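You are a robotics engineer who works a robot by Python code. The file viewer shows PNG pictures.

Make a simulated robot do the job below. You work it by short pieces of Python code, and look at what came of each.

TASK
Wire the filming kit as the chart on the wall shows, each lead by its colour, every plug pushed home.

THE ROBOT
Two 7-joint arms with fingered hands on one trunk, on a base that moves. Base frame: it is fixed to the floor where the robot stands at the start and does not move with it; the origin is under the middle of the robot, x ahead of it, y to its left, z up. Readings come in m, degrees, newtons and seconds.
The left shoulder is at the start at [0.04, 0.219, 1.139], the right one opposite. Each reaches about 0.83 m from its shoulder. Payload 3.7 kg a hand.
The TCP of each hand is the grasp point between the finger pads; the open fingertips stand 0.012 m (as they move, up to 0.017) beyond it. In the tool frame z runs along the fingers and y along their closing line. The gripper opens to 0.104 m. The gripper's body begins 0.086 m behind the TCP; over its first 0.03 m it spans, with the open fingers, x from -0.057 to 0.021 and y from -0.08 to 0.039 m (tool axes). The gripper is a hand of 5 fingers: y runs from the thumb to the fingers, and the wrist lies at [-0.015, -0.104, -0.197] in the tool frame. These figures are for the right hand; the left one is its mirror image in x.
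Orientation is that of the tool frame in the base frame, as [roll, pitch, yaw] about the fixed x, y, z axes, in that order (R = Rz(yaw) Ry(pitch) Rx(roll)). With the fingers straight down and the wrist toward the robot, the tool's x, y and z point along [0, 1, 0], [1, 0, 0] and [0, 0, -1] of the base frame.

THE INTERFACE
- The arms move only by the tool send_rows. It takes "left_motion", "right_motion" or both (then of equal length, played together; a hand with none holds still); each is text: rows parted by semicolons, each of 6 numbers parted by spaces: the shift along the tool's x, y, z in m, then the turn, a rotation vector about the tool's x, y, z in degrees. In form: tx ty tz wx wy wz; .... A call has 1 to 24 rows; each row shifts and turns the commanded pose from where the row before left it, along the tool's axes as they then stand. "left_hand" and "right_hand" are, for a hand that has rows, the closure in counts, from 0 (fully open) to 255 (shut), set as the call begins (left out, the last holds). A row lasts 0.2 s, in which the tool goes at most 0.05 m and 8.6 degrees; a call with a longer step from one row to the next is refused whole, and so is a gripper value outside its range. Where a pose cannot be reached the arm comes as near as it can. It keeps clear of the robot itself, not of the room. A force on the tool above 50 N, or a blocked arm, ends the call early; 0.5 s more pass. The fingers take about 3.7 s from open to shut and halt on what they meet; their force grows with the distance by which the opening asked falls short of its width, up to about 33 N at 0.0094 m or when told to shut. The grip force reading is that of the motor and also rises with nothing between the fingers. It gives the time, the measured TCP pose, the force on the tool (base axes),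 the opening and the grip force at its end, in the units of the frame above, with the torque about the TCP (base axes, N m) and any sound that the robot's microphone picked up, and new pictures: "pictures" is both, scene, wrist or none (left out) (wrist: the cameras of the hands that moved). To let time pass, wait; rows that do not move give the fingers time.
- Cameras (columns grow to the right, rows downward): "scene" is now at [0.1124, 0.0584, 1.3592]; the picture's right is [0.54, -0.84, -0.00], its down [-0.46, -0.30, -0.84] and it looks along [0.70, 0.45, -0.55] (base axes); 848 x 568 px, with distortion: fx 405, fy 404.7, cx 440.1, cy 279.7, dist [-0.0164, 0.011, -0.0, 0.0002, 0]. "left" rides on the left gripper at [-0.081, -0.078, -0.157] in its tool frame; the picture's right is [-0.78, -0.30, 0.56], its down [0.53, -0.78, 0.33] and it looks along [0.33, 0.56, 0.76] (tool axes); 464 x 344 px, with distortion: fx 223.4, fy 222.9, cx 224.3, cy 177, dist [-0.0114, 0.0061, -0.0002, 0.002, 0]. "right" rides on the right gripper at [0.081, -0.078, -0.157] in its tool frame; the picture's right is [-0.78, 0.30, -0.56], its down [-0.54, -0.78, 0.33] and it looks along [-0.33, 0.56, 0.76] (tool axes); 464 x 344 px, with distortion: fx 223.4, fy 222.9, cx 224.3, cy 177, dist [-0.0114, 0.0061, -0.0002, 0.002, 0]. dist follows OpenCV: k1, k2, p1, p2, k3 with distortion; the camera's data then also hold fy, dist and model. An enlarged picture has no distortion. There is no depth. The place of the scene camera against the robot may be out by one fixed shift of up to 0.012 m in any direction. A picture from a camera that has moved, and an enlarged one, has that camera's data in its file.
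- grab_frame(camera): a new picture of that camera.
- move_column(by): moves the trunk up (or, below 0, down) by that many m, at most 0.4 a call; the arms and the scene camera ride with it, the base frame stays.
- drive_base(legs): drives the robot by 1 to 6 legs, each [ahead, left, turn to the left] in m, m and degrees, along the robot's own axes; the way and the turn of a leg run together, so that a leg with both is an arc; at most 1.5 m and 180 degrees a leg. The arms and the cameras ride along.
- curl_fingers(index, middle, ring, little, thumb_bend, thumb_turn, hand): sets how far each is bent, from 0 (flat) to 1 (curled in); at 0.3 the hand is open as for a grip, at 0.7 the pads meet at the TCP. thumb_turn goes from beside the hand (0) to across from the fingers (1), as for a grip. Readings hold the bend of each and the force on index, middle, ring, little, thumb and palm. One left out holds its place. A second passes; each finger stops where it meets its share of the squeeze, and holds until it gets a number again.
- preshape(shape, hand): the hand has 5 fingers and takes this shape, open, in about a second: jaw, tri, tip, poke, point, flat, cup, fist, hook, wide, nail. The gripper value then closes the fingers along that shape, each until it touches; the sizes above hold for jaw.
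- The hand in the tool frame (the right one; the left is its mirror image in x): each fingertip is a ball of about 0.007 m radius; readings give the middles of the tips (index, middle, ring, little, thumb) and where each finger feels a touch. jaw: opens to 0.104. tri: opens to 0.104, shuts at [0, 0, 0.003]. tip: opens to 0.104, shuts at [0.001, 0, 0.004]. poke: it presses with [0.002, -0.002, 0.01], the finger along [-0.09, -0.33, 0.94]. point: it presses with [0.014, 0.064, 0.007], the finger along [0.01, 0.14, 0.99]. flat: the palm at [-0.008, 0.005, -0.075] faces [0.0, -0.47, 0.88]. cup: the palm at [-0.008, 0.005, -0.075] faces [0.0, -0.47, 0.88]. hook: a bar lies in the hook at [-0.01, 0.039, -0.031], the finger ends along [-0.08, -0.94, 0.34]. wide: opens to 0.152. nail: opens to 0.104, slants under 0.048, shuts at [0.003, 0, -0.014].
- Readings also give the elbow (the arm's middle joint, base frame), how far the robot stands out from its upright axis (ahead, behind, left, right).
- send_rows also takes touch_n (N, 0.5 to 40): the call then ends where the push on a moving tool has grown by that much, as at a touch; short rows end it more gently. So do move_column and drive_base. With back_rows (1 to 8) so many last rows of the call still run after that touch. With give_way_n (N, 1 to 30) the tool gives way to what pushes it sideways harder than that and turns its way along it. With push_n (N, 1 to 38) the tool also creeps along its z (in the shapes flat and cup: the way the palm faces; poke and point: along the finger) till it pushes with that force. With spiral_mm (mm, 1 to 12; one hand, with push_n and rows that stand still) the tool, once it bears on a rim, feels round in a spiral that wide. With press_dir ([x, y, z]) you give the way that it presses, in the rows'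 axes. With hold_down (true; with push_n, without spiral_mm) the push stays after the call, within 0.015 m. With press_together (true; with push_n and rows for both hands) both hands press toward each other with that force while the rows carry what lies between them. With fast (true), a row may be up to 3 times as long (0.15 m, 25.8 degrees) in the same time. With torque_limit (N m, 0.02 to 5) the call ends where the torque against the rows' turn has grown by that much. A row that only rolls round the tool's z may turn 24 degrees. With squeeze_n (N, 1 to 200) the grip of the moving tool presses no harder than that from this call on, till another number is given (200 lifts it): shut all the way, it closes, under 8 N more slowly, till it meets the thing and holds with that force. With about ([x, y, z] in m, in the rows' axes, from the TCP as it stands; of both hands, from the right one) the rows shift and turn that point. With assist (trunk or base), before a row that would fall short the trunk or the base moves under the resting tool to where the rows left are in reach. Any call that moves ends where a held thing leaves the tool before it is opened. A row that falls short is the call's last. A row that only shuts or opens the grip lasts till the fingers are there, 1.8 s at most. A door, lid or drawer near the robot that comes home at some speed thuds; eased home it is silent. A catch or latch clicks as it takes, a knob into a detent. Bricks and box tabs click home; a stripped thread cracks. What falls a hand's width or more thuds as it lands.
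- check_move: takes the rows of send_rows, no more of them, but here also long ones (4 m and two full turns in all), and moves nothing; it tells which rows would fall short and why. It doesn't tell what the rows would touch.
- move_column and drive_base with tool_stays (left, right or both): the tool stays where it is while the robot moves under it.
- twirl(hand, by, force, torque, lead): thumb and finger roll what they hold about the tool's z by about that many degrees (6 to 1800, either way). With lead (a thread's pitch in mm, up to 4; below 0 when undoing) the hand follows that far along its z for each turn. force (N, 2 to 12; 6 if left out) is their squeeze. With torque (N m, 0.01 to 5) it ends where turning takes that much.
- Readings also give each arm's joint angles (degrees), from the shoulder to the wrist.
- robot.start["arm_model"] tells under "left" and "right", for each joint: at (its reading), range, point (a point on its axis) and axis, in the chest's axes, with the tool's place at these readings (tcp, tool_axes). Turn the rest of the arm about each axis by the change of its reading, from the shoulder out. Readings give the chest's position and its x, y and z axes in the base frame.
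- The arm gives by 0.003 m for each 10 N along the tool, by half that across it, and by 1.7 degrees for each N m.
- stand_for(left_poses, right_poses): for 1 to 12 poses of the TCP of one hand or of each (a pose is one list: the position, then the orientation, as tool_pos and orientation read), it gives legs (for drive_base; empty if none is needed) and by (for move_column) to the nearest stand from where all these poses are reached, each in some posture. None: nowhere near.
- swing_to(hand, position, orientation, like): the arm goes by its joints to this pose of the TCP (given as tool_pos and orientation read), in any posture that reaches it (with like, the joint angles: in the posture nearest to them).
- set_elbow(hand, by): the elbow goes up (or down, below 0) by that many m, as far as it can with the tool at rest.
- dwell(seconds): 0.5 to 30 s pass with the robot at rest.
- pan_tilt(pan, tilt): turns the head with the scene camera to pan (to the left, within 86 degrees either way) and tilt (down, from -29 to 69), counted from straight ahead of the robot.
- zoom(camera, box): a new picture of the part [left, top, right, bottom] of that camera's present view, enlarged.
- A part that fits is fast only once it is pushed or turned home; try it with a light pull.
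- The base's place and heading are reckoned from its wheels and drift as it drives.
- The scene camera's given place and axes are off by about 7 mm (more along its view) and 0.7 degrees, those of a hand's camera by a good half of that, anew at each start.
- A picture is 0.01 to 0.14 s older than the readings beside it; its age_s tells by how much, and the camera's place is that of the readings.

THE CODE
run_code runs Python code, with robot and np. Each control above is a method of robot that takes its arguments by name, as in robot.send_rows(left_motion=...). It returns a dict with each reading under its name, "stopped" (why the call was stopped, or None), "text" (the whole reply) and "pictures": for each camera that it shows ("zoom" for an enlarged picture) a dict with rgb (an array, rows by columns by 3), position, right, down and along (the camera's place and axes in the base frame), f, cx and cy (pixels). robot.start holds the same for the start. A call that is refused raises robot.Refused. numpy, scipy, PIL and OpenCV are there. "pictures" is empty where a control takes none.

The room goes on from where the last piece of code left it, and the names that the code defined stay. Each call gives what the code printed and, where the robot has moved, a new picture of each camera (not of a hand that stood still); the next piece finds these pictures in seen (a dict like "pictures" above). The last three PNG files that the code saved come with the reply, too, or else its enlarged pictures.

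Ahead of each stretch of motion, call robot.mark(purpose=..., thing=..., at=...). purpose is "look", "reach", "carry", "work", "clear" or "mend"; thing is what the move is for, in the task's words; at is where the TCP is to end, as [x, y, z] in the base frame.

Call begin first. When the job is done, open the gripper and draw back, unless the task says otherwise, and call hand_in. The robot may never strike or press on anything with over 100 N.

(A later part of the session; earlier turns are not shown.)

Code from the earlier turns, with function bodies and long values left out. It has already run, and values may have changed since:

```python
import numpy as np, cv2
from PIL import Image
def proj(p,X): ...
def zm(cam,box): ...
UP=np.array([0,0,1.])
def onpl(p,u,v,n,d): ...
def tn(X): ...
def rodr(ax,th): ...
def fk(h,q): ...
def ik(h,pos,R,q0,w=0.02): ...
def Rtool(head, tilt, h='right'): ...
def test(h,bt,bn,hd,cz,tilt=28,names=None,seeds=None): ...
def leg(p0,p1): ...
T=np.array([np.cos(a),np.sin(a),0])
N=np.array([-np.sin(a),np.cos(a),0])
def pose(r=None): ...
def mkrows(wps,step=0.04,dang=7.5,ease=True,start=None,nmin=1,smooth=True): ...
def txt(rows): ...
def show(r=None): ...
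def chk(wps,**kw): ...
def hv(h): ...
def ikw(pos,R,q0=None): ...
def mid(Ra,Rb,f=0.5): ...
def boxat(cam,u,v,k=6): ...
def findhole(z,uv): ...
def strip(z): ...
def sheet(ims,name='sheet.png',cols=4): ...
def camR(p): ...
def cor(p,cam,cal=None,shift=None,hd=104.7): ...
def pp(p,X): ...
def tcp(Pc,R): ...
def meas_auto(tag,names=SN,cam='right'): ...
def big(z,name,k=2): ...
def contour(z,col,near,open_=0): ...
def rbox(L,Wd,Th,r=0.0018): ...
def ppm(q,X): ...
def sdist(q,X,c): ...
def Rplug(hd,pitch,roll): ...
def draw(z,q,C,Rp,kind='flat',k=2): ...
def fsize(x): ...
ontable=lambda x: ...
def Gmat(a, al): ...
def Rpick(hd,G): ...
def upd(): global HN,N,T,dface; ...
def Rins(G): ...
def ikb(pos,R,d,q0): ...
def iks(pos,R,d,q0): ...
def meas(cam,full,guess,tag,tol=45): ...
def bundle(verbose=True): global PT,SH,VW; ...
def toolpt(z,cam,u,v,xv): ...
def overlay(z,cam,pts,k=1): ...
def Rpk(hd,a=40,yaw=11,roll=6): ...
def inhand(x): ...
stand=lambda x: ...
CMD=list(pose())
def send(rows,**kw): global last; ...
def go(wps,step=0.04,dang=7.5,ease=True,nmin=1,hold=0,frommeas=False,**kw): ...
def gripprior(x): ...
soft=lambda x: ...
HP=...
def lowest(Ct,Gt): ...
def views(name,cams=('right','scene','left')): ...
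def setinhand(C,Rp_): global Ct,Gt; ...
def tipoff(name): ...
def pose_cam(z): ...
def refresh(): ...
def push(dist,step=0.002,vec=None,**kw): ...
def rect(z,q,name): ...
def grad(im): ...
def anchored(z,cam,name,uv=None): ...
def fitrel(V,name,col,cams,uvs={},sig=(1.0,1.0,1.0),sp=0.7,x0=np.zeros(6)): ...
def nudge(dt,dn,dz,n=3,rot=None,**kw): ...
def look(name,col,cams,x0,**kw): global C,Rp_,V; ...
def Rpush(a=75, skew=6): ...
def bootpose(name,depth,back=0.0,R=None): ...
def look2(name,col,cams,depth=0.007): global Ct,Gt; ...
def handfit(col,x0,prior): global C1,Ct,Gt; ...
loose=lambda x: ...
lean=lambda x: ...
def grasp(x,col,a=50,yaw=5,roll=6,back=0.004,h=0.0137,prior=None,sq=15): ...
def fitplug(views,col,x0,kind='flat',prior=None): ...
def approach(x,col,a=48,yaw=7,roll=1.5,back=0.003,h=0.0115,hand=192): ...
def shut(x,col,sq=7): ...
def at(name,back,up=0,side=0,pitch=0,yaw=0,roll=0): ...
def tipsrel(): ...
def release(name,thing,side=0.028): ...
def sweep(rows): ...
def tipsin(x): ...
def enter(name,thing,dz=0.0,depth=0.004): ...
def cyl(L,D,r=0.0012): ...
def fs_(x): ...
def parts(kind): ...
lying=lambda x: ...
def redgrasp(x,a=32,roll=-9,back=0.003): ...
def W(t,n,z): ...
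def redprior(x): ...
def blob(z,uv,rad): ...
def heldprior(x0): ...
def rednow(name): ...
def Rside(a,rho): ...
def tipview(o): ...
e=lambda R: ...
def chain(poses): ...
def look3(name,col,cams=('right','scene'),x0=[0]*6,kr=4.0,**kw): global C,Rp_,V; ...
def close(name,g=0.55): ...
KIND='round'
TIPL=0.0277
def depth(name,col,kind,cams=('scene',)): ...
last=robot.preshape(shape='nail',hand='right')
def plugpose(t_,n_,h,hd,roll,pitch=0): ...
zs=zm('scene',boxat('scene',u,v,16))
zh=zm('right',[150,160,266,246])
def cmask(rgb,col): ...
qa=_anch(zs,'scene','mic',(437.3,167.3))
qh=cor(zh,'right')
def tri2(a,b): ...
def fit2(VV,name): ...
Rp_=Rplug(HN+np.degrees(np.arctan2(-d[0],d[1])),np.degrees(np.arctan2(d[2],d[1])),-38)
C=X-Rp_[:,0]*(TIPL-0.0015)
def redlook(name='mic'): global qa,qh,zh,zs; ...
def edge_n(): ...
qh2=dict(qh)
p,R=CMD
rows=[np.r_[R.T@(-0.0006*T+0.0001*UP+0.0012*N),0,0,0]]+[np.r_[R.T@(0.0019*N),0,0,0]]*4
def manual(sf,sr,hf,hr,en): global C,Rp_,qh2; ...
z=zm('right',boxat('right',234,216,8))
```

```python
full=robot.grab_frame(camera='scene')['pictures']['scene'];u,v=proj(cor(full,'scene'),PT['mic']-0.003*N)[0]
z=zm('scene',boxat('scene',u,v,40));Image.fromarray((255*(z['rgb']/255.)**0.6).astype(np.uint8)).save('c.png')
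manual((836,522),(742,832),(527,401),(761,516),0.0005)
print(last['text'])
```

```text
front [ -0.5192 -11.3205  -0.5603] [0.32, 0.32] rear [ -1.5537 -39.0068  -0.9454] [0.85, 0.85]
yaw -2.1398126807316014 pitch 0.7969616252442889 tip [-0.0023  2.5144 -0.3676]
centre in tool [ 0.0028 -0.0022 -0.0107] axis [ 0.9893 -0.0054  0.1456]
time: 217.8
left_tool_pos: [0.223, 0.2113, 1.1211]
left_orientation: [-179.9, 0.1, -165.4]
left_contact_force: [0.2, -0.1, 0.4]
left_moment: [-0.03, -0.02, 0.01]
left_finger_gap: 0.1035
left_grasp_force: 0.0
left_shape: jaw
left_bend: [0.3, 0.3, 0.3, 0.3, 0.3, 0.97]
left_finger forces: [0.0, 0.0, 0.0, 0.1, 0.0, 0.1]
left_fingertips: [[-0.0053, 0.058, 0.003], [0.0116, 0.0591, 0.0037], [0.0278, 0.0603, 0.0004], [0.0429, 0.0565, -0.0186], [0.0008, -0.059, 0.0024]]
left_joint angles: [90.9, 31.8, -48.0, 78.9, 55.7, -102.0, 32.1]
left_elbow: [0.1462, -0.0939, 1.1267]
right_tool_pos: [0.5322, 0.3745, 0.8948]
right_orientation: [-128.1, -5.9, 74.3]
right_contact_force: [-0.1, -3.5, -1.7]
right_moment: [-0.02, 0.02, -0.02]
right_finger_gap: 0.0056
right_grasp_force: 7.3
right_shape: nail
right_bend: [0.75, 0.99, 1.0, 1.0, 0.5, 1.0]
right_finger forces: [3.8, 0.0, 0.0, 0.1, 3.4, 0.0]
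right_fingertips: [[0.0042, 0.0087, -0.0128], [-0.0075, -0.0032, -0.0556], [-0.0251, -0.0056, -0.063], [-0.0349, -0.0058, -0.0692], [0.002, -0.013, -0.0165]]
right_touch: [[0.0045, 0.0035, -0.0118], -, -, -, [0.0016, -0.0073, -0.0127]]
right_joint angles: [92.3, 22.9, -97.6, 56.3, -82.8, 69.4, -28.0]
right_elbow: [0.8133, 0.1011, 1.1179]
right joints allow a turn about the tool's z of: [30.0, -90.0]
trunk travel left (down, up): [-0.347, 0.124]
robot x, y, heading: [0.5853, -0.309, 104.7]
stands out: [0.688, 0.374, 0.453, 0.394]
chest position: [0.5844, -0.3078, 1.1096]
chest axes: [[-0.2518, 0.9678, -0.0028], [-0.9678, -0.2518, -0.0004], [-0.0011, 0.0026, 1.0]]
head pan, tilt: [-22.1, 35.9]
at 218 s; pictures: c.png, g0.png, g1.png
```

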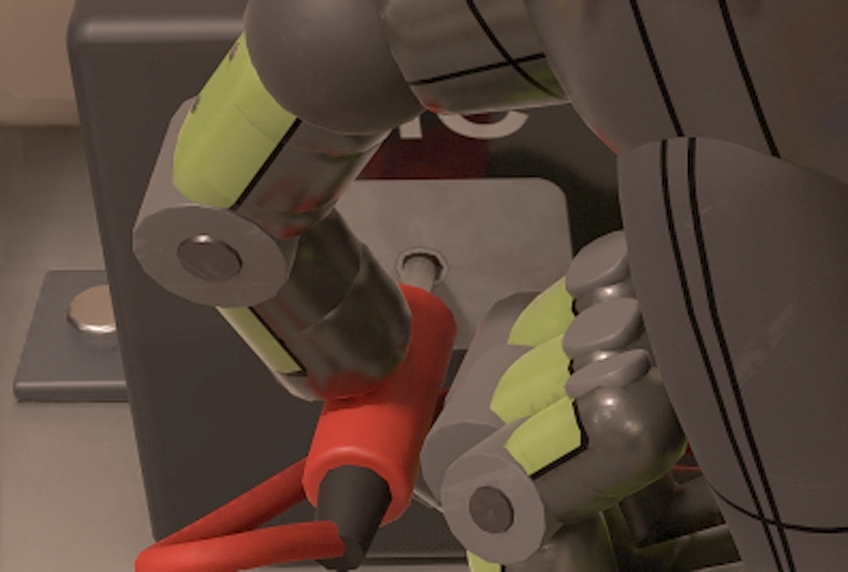

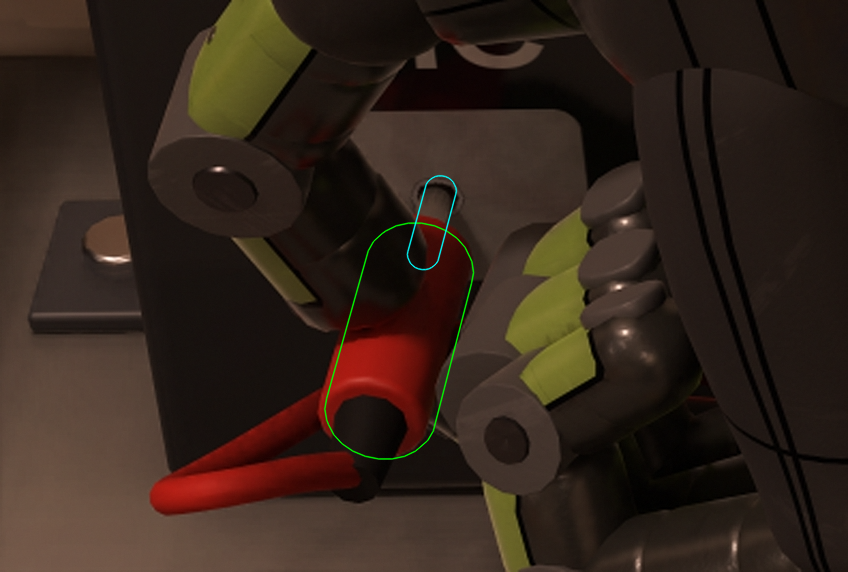

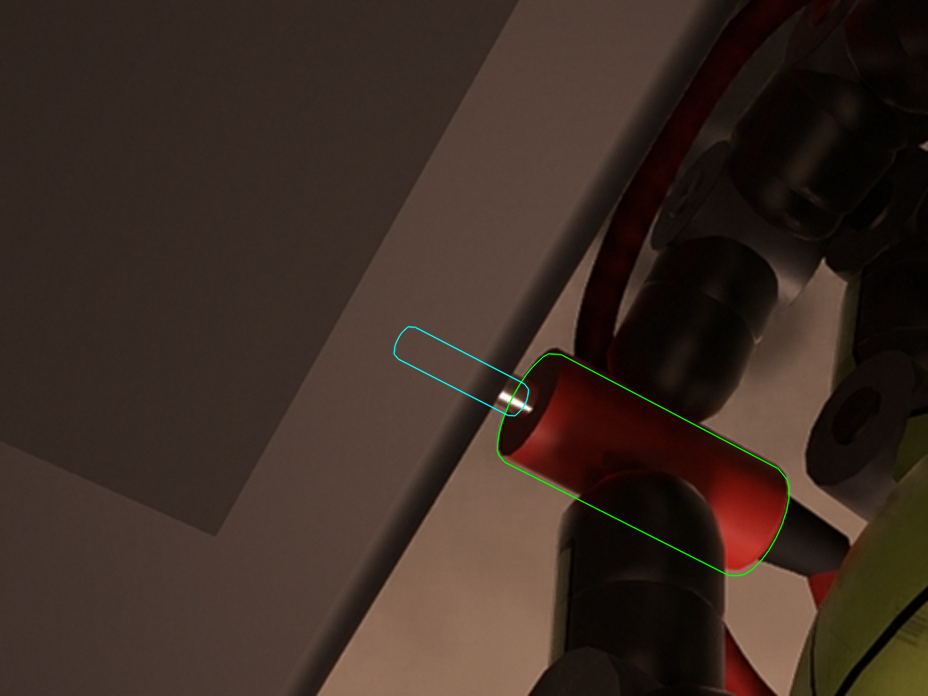

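```python
Ct=np.array([0.0028,-0.0022,-0.0107]);Gt=pose()[1].T@Rp_
p,R=pose()
send([np.zeros(6)]+[np.r_[R.T@(0.001*N+0.0002*T),R.T@(0.5*UP)]]*2,right_hand=255,squeeze_n=13);redlook();print(edge_n()*1000)
```

```text
t 218.9 stopped None | pos [0.534, 0.3745, 0.894] ori [-127.8, -5.6, 75.8] | F [-0.5, -5.5, -0.4] M [0.03, 0.01, -0.09]
  gap 0.0046 grip 12.5 ff [12.2, 0.0, 0.1, 0.0, 11.0, 0.1] q [91.9, 22.7, -97.2, 54.9, -82.1, 69.7, -30.6]
  tips [0.0042, 0.0087, -0.0128] [0.0022, -0.0122, -0.0162]
  * right_touch: [[0.0024, 0.0045, -0.0104], -, -, -, [0.0027, -0.0073, -0.0116]]
  * right joints allow a turn about the tool's z of: [30.0, -90.0]
  meas-cmd (t,n,z mm) [ 0.5 -1.9 -6.2] deg [-0.2 -0.3  0.4]
kinematic tip [ 0.4663  6.2491 -1.1053] F [ 0.1398 -5.5209 -0.4   ]
[15.9152 15.8979 15.8803 15.9992  2.2631  2.2632  2.2633]
at 219 s; pictures: scene, g0.png, g1.png
```

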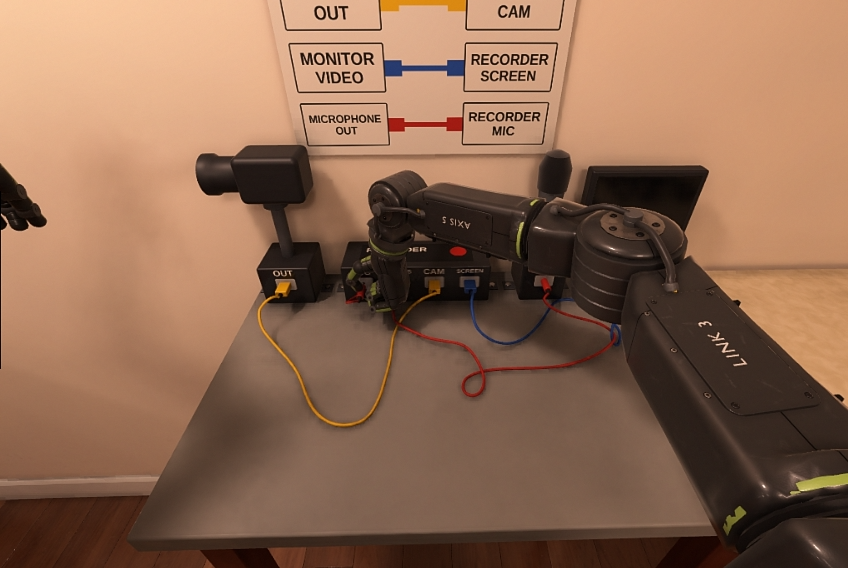

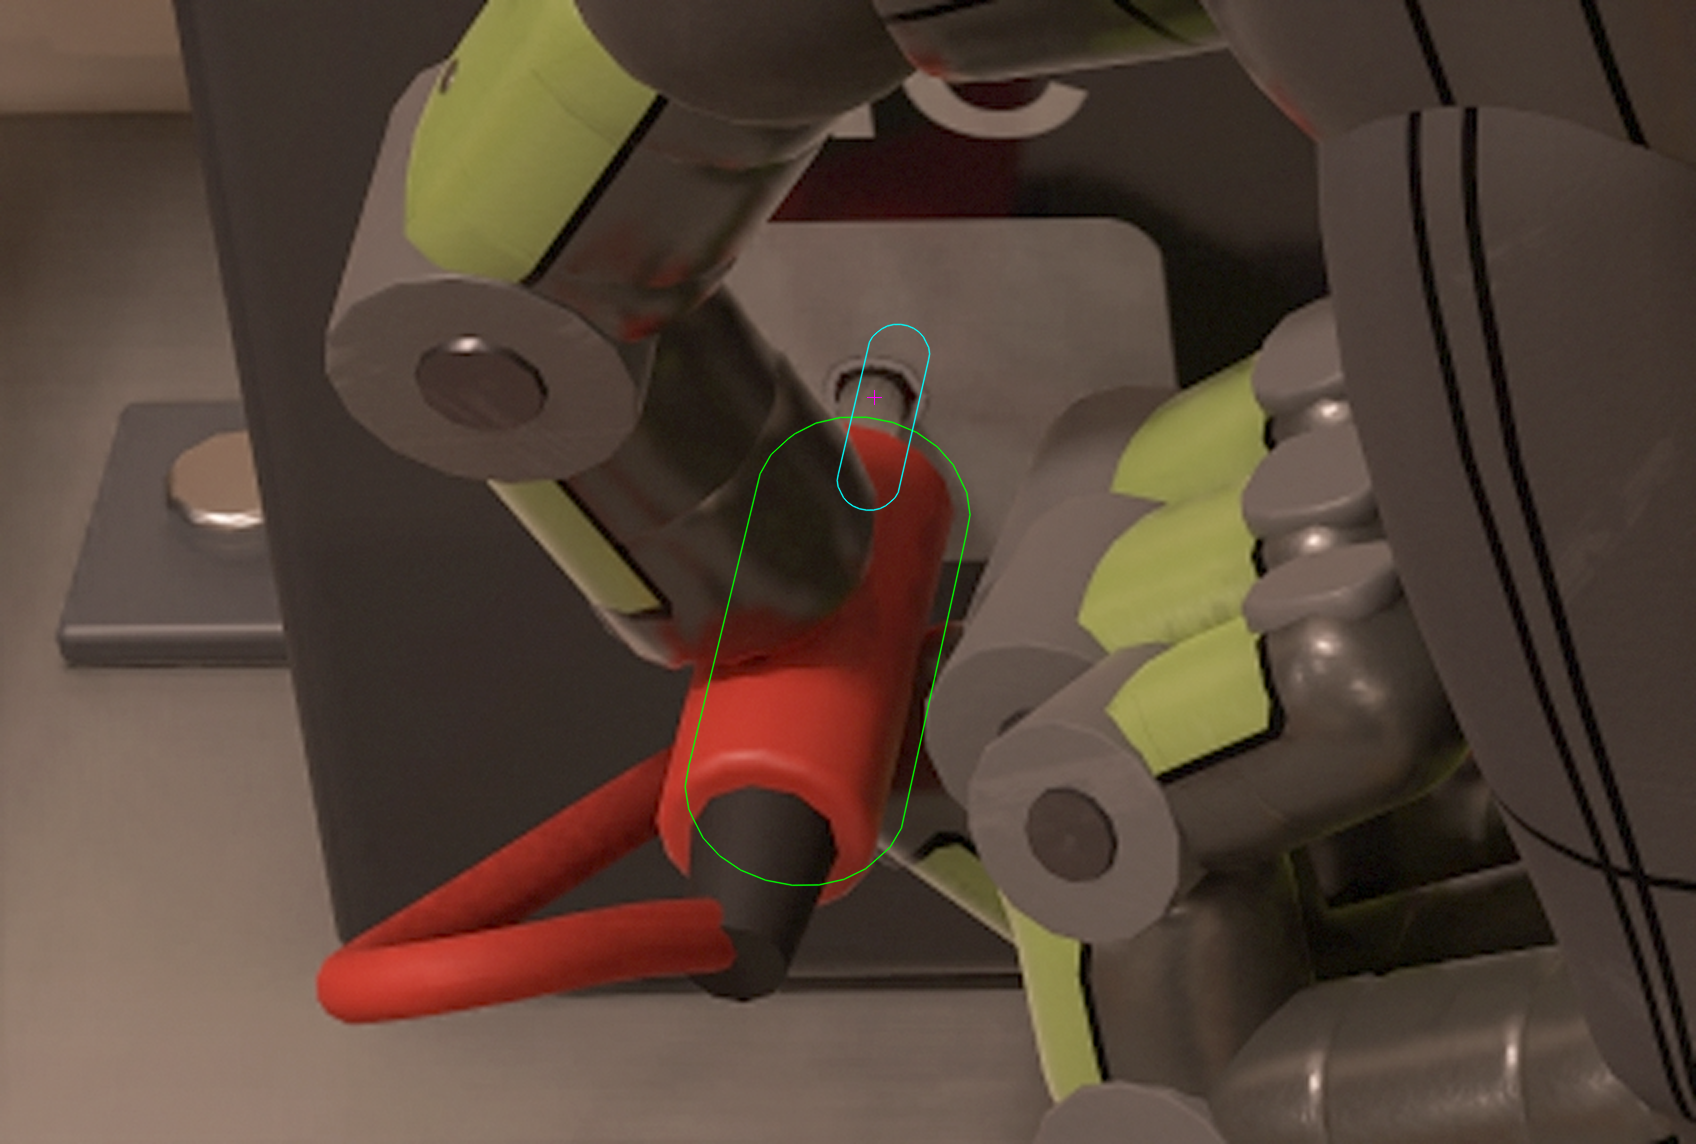

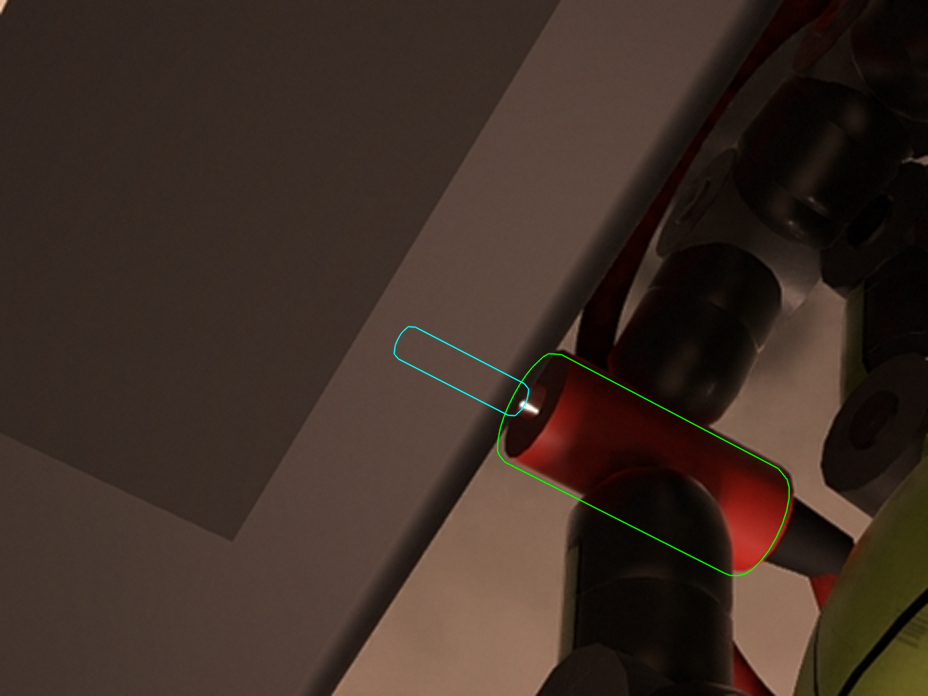

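```python
manual((843,517),(765,828),(534,403),(765,518),0.00226)
p,R=pose();Ct=R.T@(C+N*0.0025-p);Gt=R.T@Rp_
nudge(0.3,4,0.8,3);redlook();print(edge_n()*1000)
```

```text
front [  0.2026 -10.7294  -0.7856] [0.72, 0.72] rear [ -0.2213 -38.2249  -1.3479] [1.03, 1.03]
yaw -0.8833576900026635 pitch 1.1717159620273039 tip [ 0.4176  3.2137 -0.5003]
centre in tool [ 0.0024 -0.0025 -0.0109] axis [ 0.9901 -0.0114  0.1396]
t 219.9 stopped None | pos [0.535, 0.3776, 0.8959] ori [-127.9, -5.5, 75.8] | F [0.2, -6.1, -0.1] M [0.05, -0.01, -0.06]
  gap 0.0046 grip 13.1 ff [12.1, 0.1, 0.1, 0.0, 11.2, 0.1] q [91.8, 22.1, -97.0, 53.2, -81.8, 70.1, -31.8]
  tips [0.0042, 0.0087, -0.0128] [0.0008, -0.0119, -0.0159]
  * right_touch: [[0.0025, 0.0042, -0.0107], -, -, -, [0.0012, -0.0071, -0.0122]]
  * right joints allow a turn about the tool's z of: [30.0, -90.0]
  meas-cmd (t,n,z mm) [ 0.8 -2.7 -5.1] deg [-0.3 -0.3  0.4]
  F(t,n,z) [ 0.9 -6.  -0.1] M [ 0.05 -0.   -0.06]
kinematic tip [-0.5073  7.8404  1.2495] F [ 0.9045 -6.0359 -0.1   ]
[14.3585 14.4377 14.3806 14.3224 28.5047 24.4981  0.6754]
at 220 s; pictures: scene, right, g0.png, g1.png
```

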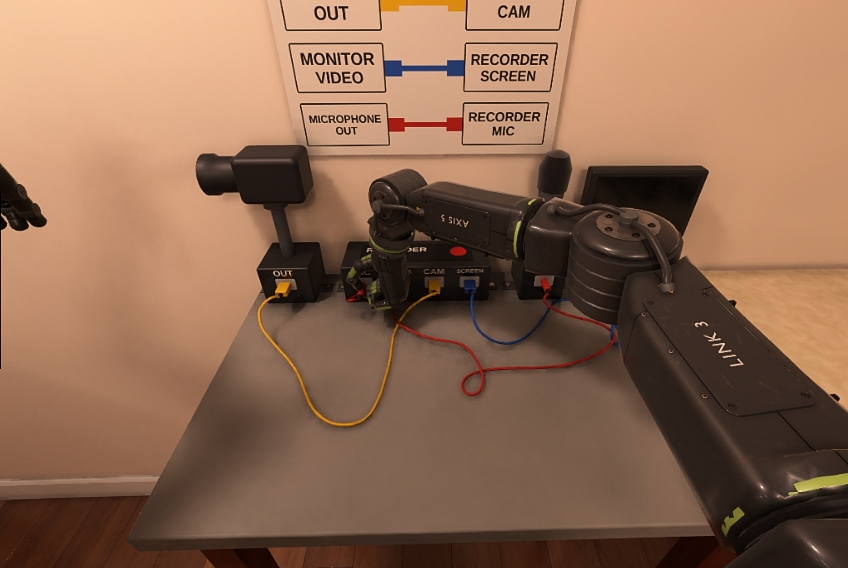

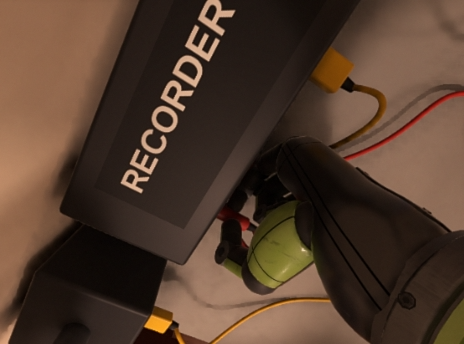

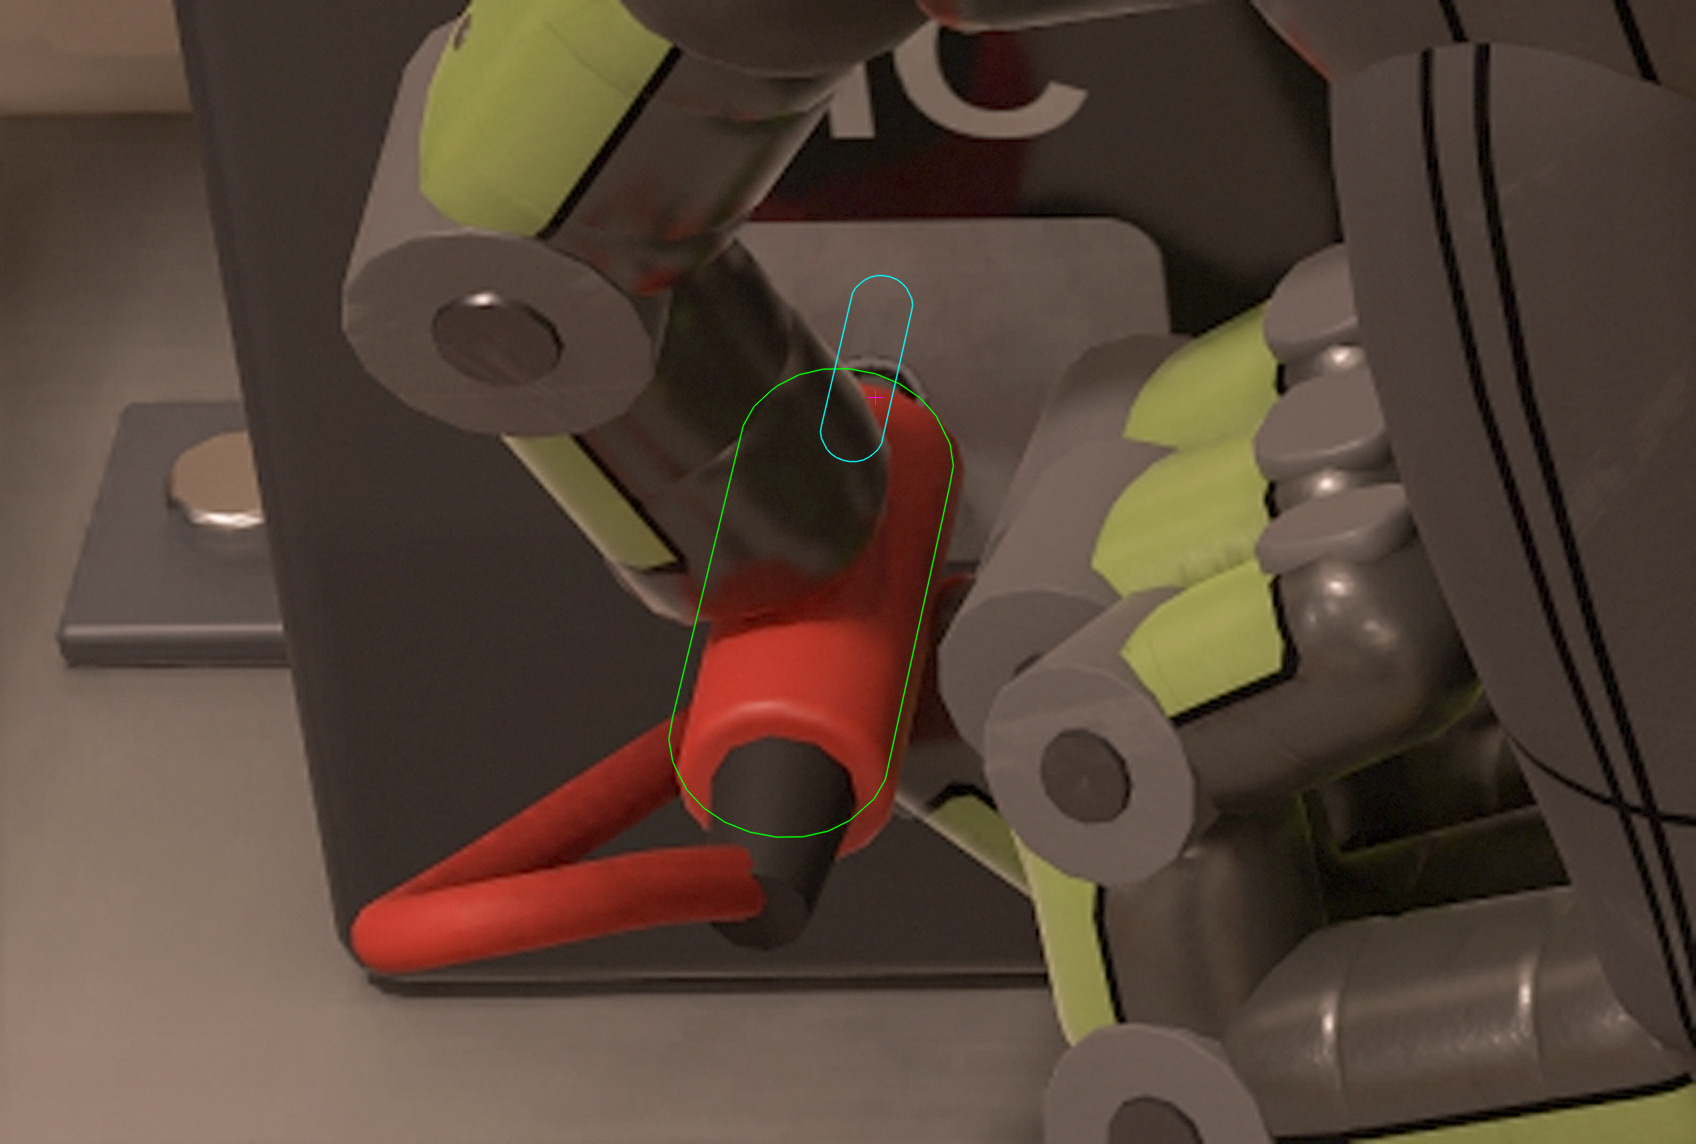

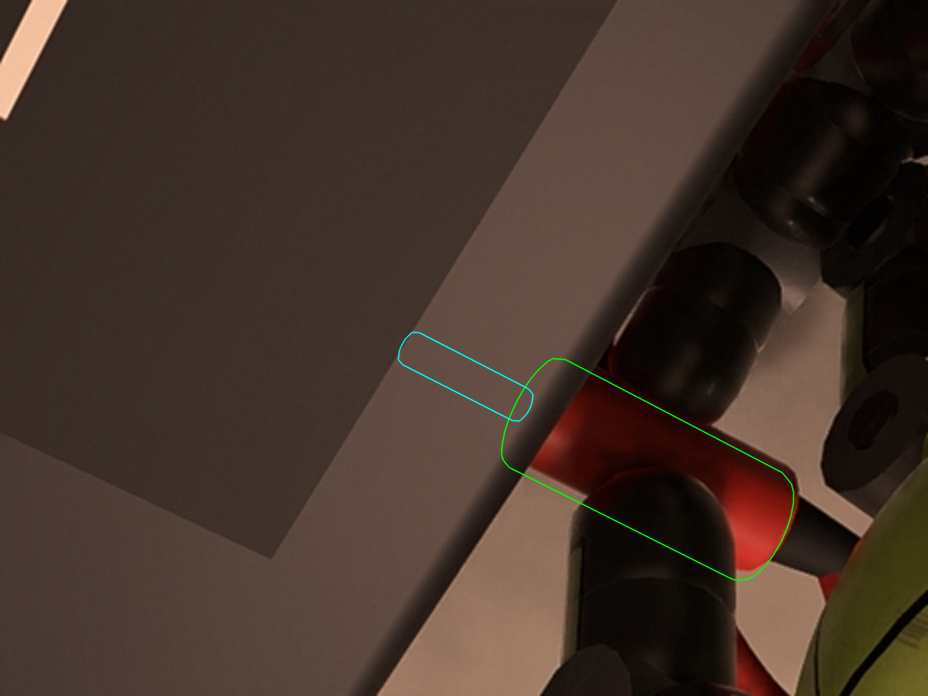

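```python
p,R=pose();print('N in tool',R.T@N,'cam',tn(p+R@np.array([0.081,-0.078,-0.157])))
print([(tn(p+R@h-PT['mic'])).round(3).tolist() for h in HP])
z=zm('right',[200,100,360,219]);Image.fromarray((255*(cv2.resize(z['rgb'],None,fx=2,fy=2,interpolation=cv2.INTER_CUBIC)/255.)**0.5).astype(np.uint8)).save('c.png')
big(robot.grab_frame(camera='left')['pictures']['left'],'l.png',2)
```

```text
N in tool [ 0.987  -0.0054  0.1607] cam [0.5711 0.4917 1.0615]
[[0.044, -0.021, -0.018], [0.078, -0.041, 0.008], [0.067, -0.059, 0.001], [0.069, -0.083, 0.009], [0.028, -0.054, -0.022], [0.088, -0.015, 0.018]]
at 220 s; pictures: c.png, l.png
```

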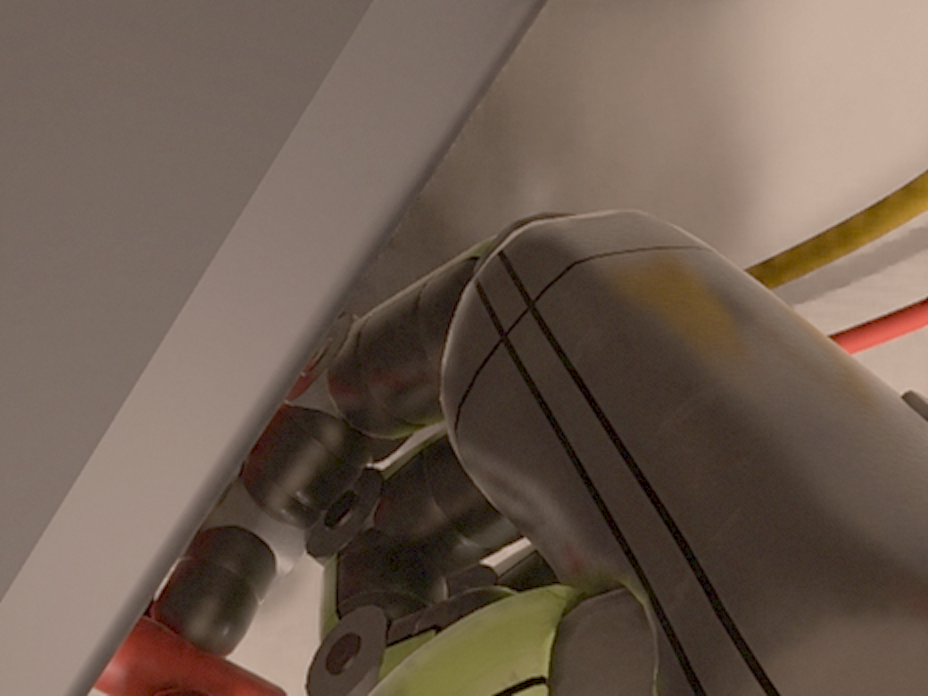

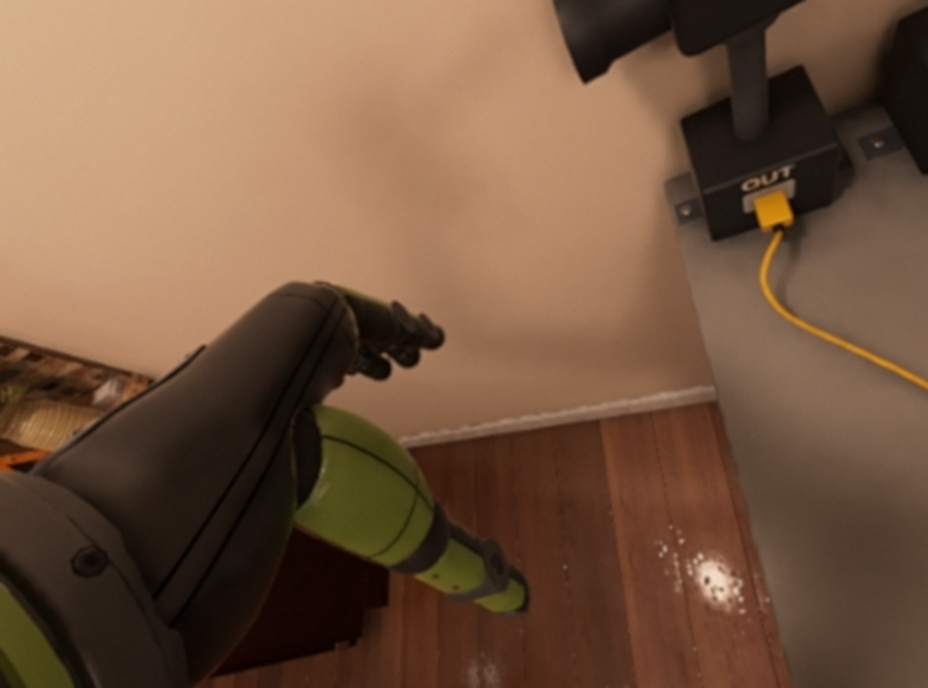

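```python
nudge(0,9,0.9,6,rot=(1.0,0,-1.3),right_hand=255,squeeze_n=18);redlook()
```

```text
t 221.3 stopped None | pos [0.5353, 0.3841, 0.8971] ori [-127.6, -6.3, 74.4] | F [-0.2, -9.5, -0.6] M [0.04, -0.05, -0.13]
  gap 0.0044 grip 18.5 ff [16.7, 0.1, 0.0, 0.1, 16.8, 0.1] q [91.7, 21.6, -97.0, 51.8, -82.3, 69.4, -31.3]
  tips [0.0042, 0.0087, -0.0128] [0.0014, -0.0116, -0.0162]
  * right_touch: [[0.0025, 0.0039, -0.0106], -, -, -, [0.0022, -0.007, -0.0113]]
  * right joints allow a turn about the tool's z of: [20.0, -90.0]
  * heard: snap
  meas-cmd (t,n,z mm) [ 0.1 -5.2 -4.9] deg [-0.5 -0.2  0.3]
  F(t,n,z) [ 0.9 -9.5 -0.6] M [ 0.05 -0.05 -0.13]
kinematic tip [-0.2588 15.0355  2.5615] F [ 0.9006 -9.4593 -0.6   ]
at 221 s; pictures: scene, right, g0.png, g1.png
```

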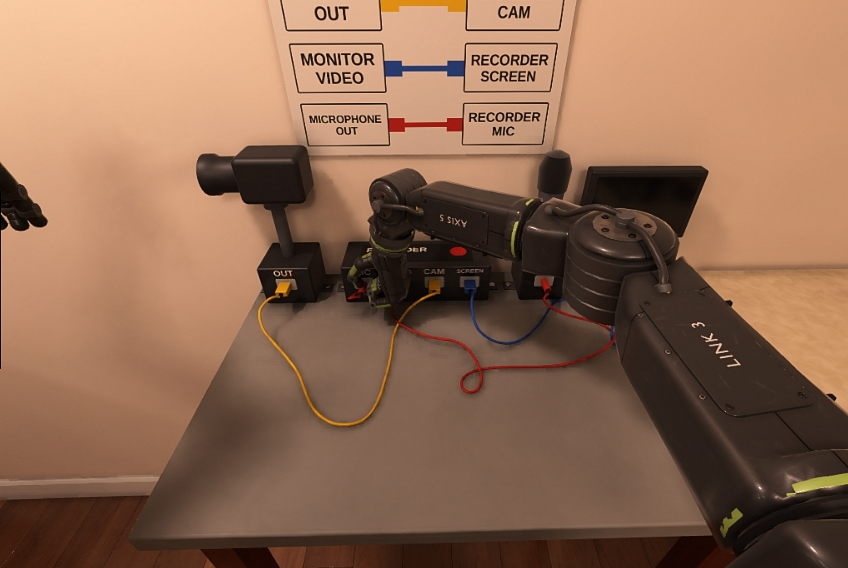

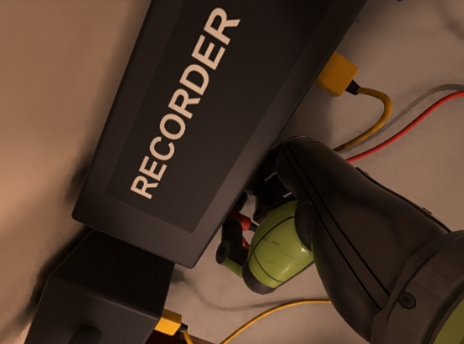

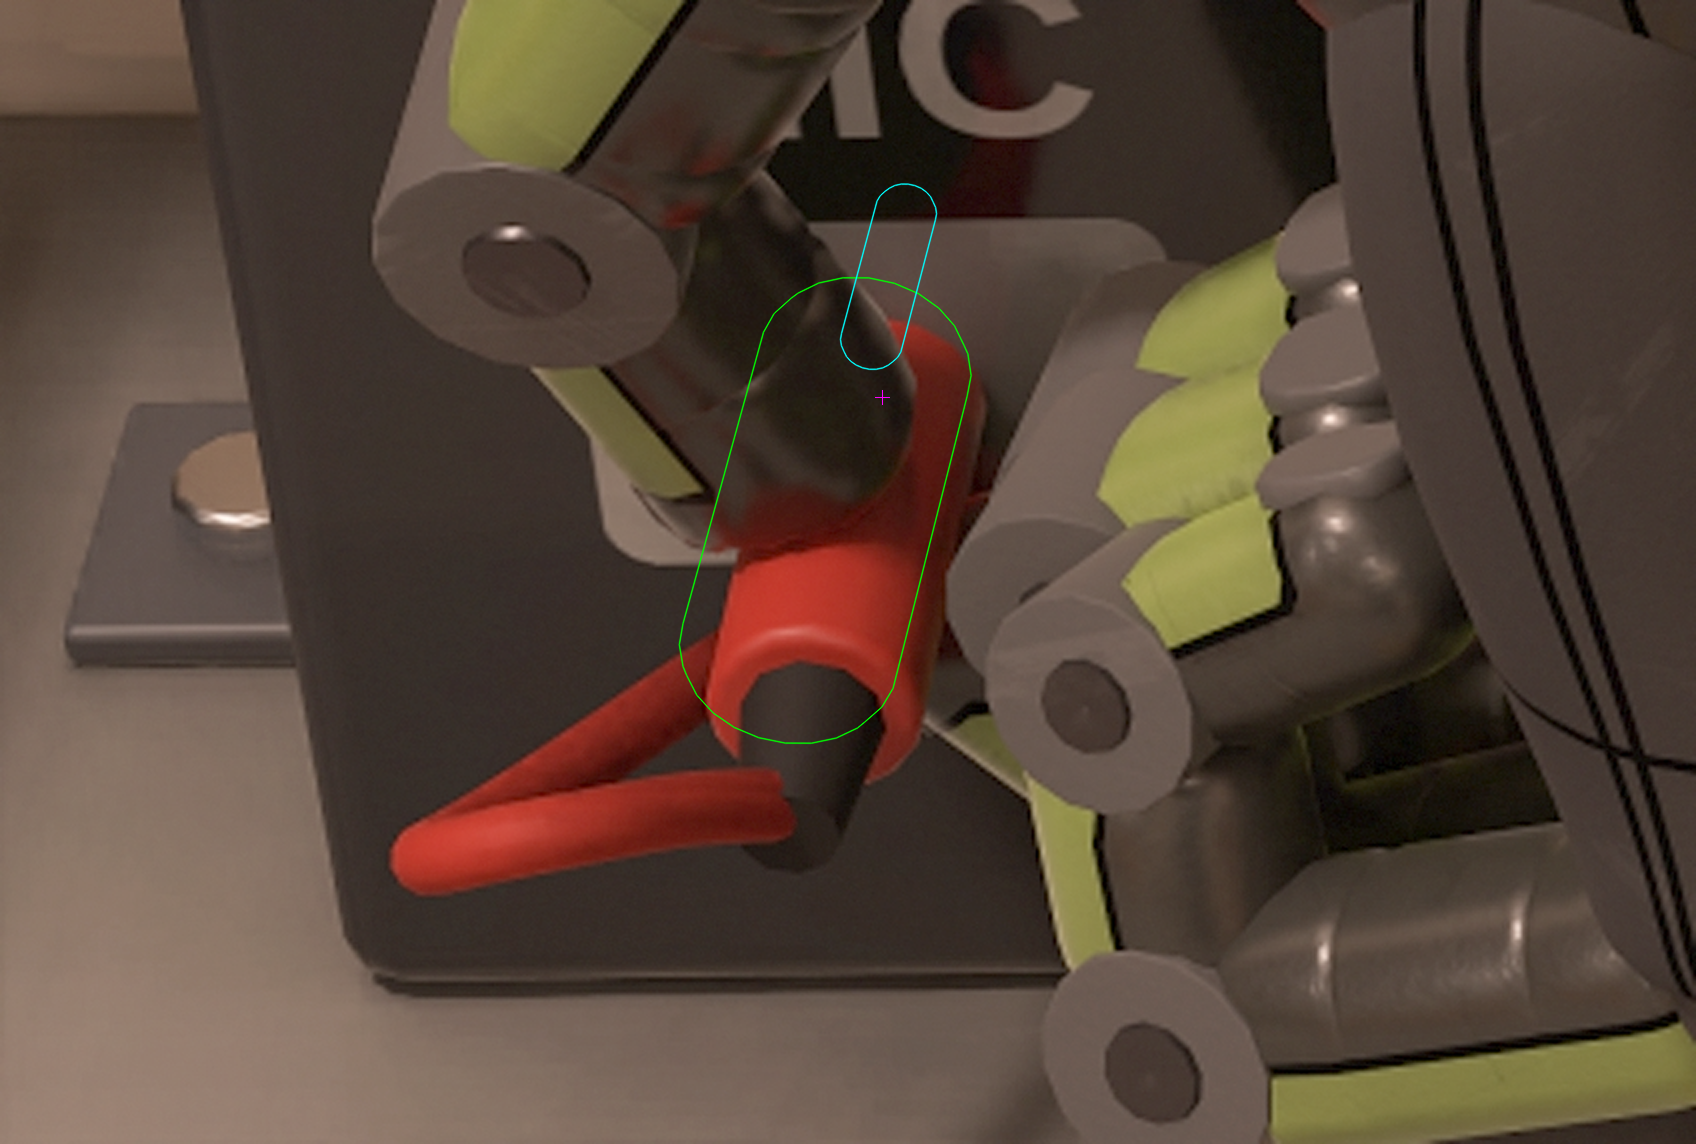

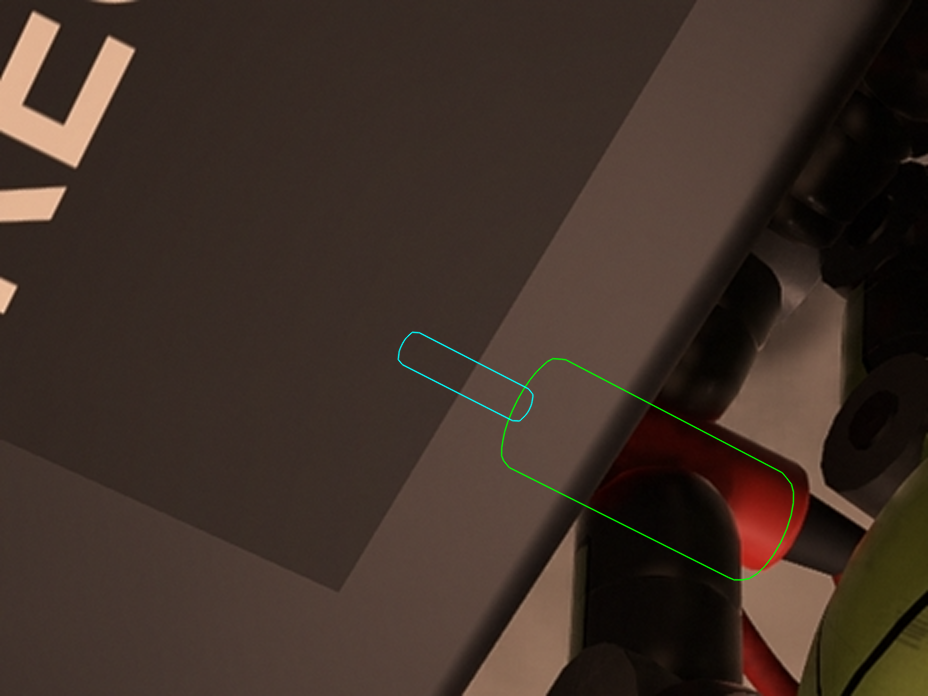

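```python
def homeview():
    Rq=Rplug(HN,0,0);Ch=PT['mic']-0.014*N
    Image.fromarray(draw({'rgb':(255*(zs['rgb']/255.)**0.65).astype(np.uint8)},qa,Ch,Rq,KIND,2)).save('g0.png');Image.fromarray(draw(zh,qh,Ch,Rq,KIND,2)).save('g1.png')
homeview();print(pp(qa,PT['mic']-0.028*N)*2,pp(qa,PT['mic']-0.029*N)*2)
```

```text
[816.901  699.0166] [814.4971 710.1718]
at 221 s; pictures: g0.png, g1.png
```

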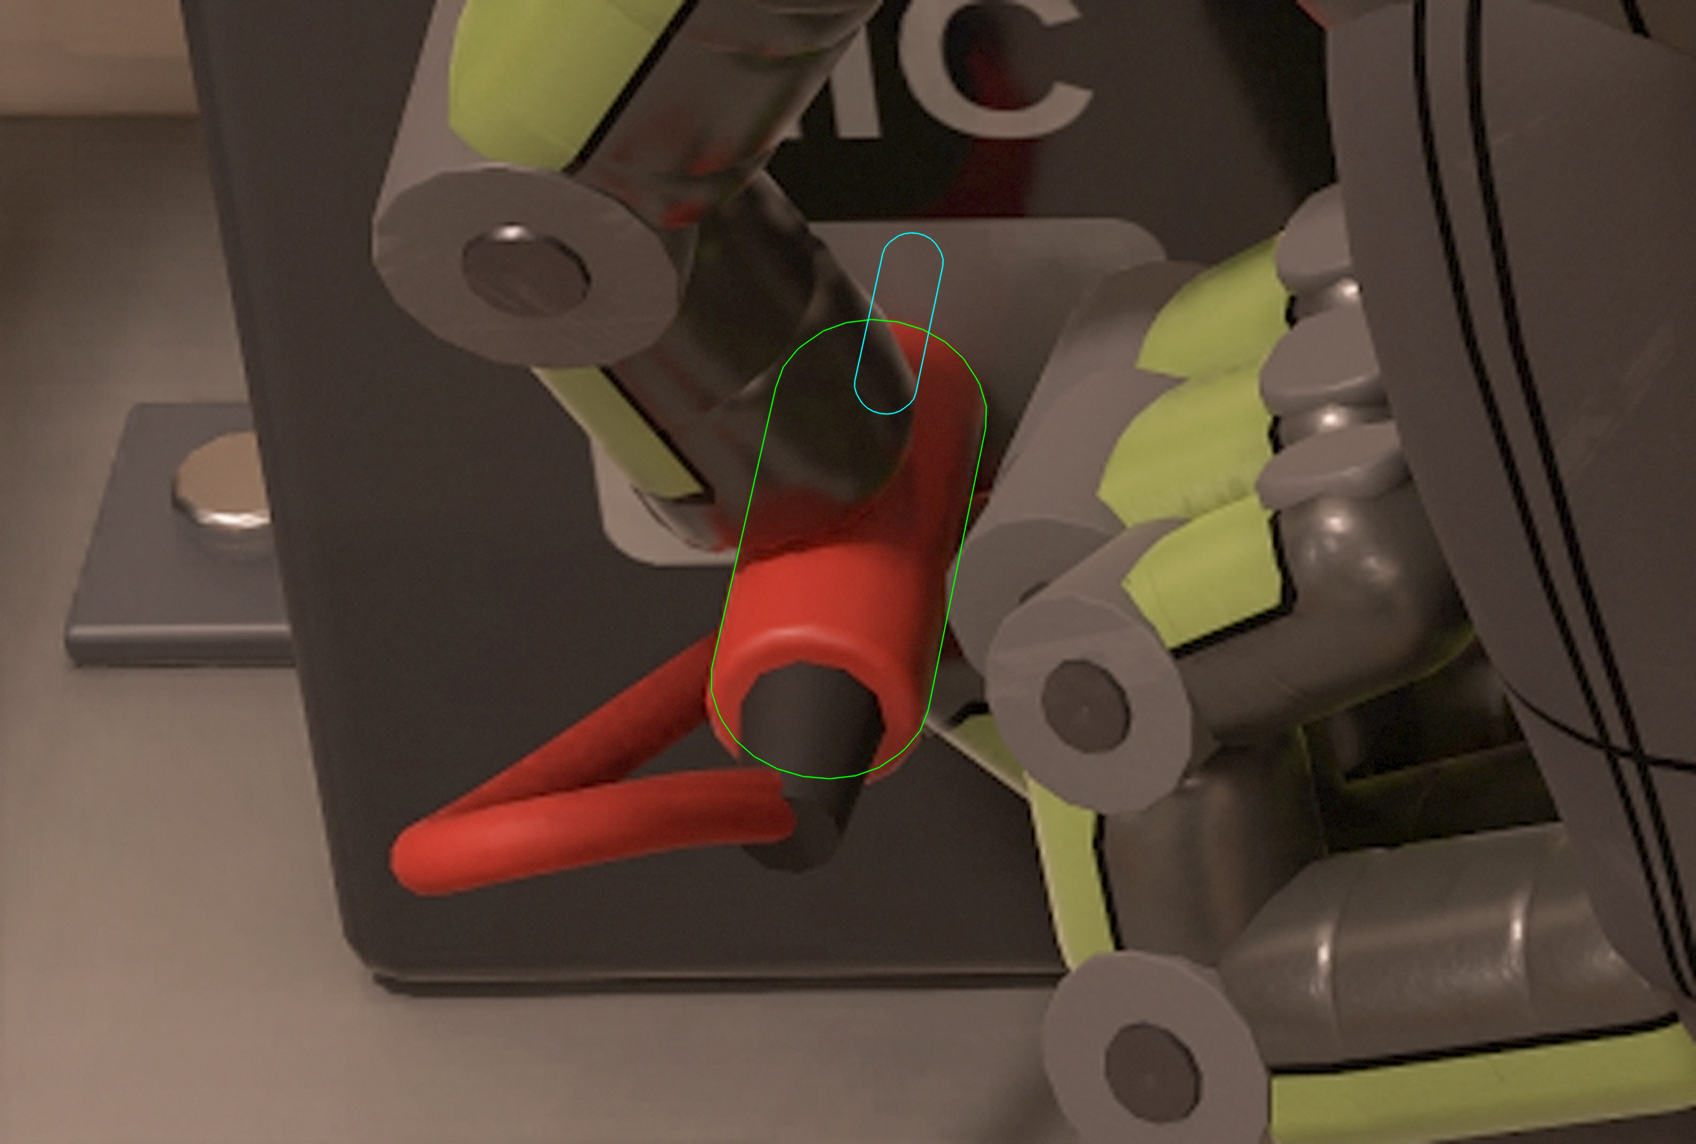

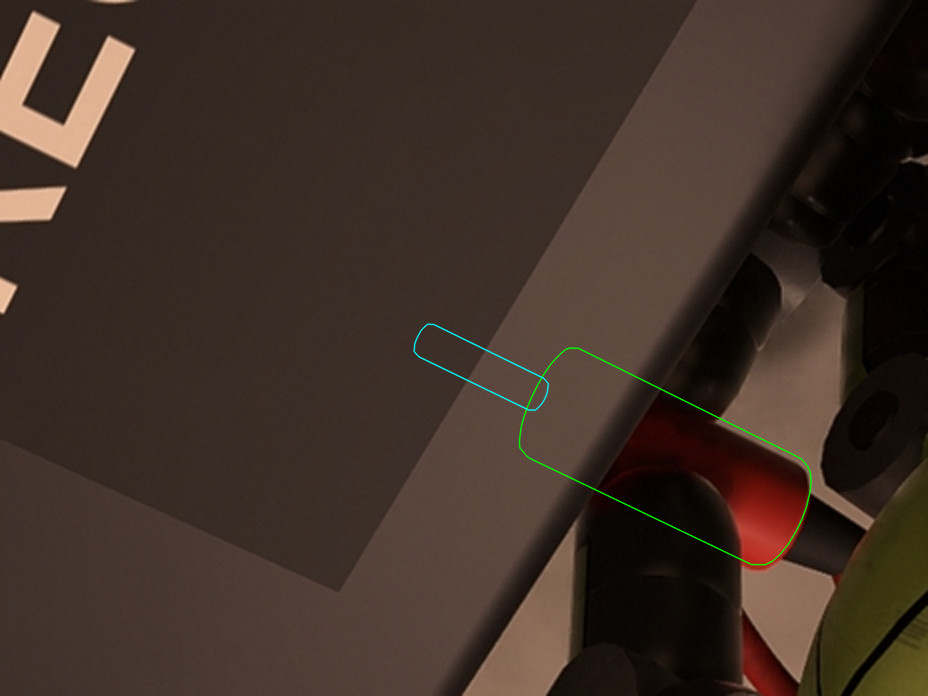

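```python
nudge(0,-7.3,-0.6,4,right_hand=255,squeeze_n=13);redlook();homeview()
```

```text
t 222.5 stopped None | pos [0.5362, 0.3842, 0.897] ori [-127.4, -6.6, 74.3] | F [-0.4, 2.5, 1.2] M [-0.01, -0.02, 0.03]
  gap 0.0039 grip 8.4 ff [7.3, 0.0, 0.0, 0.0, 7.5, 0.1] q [92.0, 22.6, -97.2, 54.3, -82.9, 69.0, -29.6]
  tips [0.0033, 0.0083, -0.0128] [0.0016, -0.0126, -0.0151]
  * right_touch: [[0.0023, 0.0043, -0.0111], -, -, -, [0.0026, -0.0065, -0.0127]]
  * right joints allow a turn about the tool's z of: [30.0, -90.0]
  meas-cmd (t,n,z mm) [ 1.1  2.3 -4.3] deg [-0.1 -0.   0.3]
  F(t,n,z) [-0.7  2.4  1.2] M [-0.01 -0.02  0.03]
kinematic tip [ 1.0451 12.1479  2.6369] F [-0.6866  2.4369  1.2   ]
at 222 s; pictures: scene, g0.png, g1.png
```

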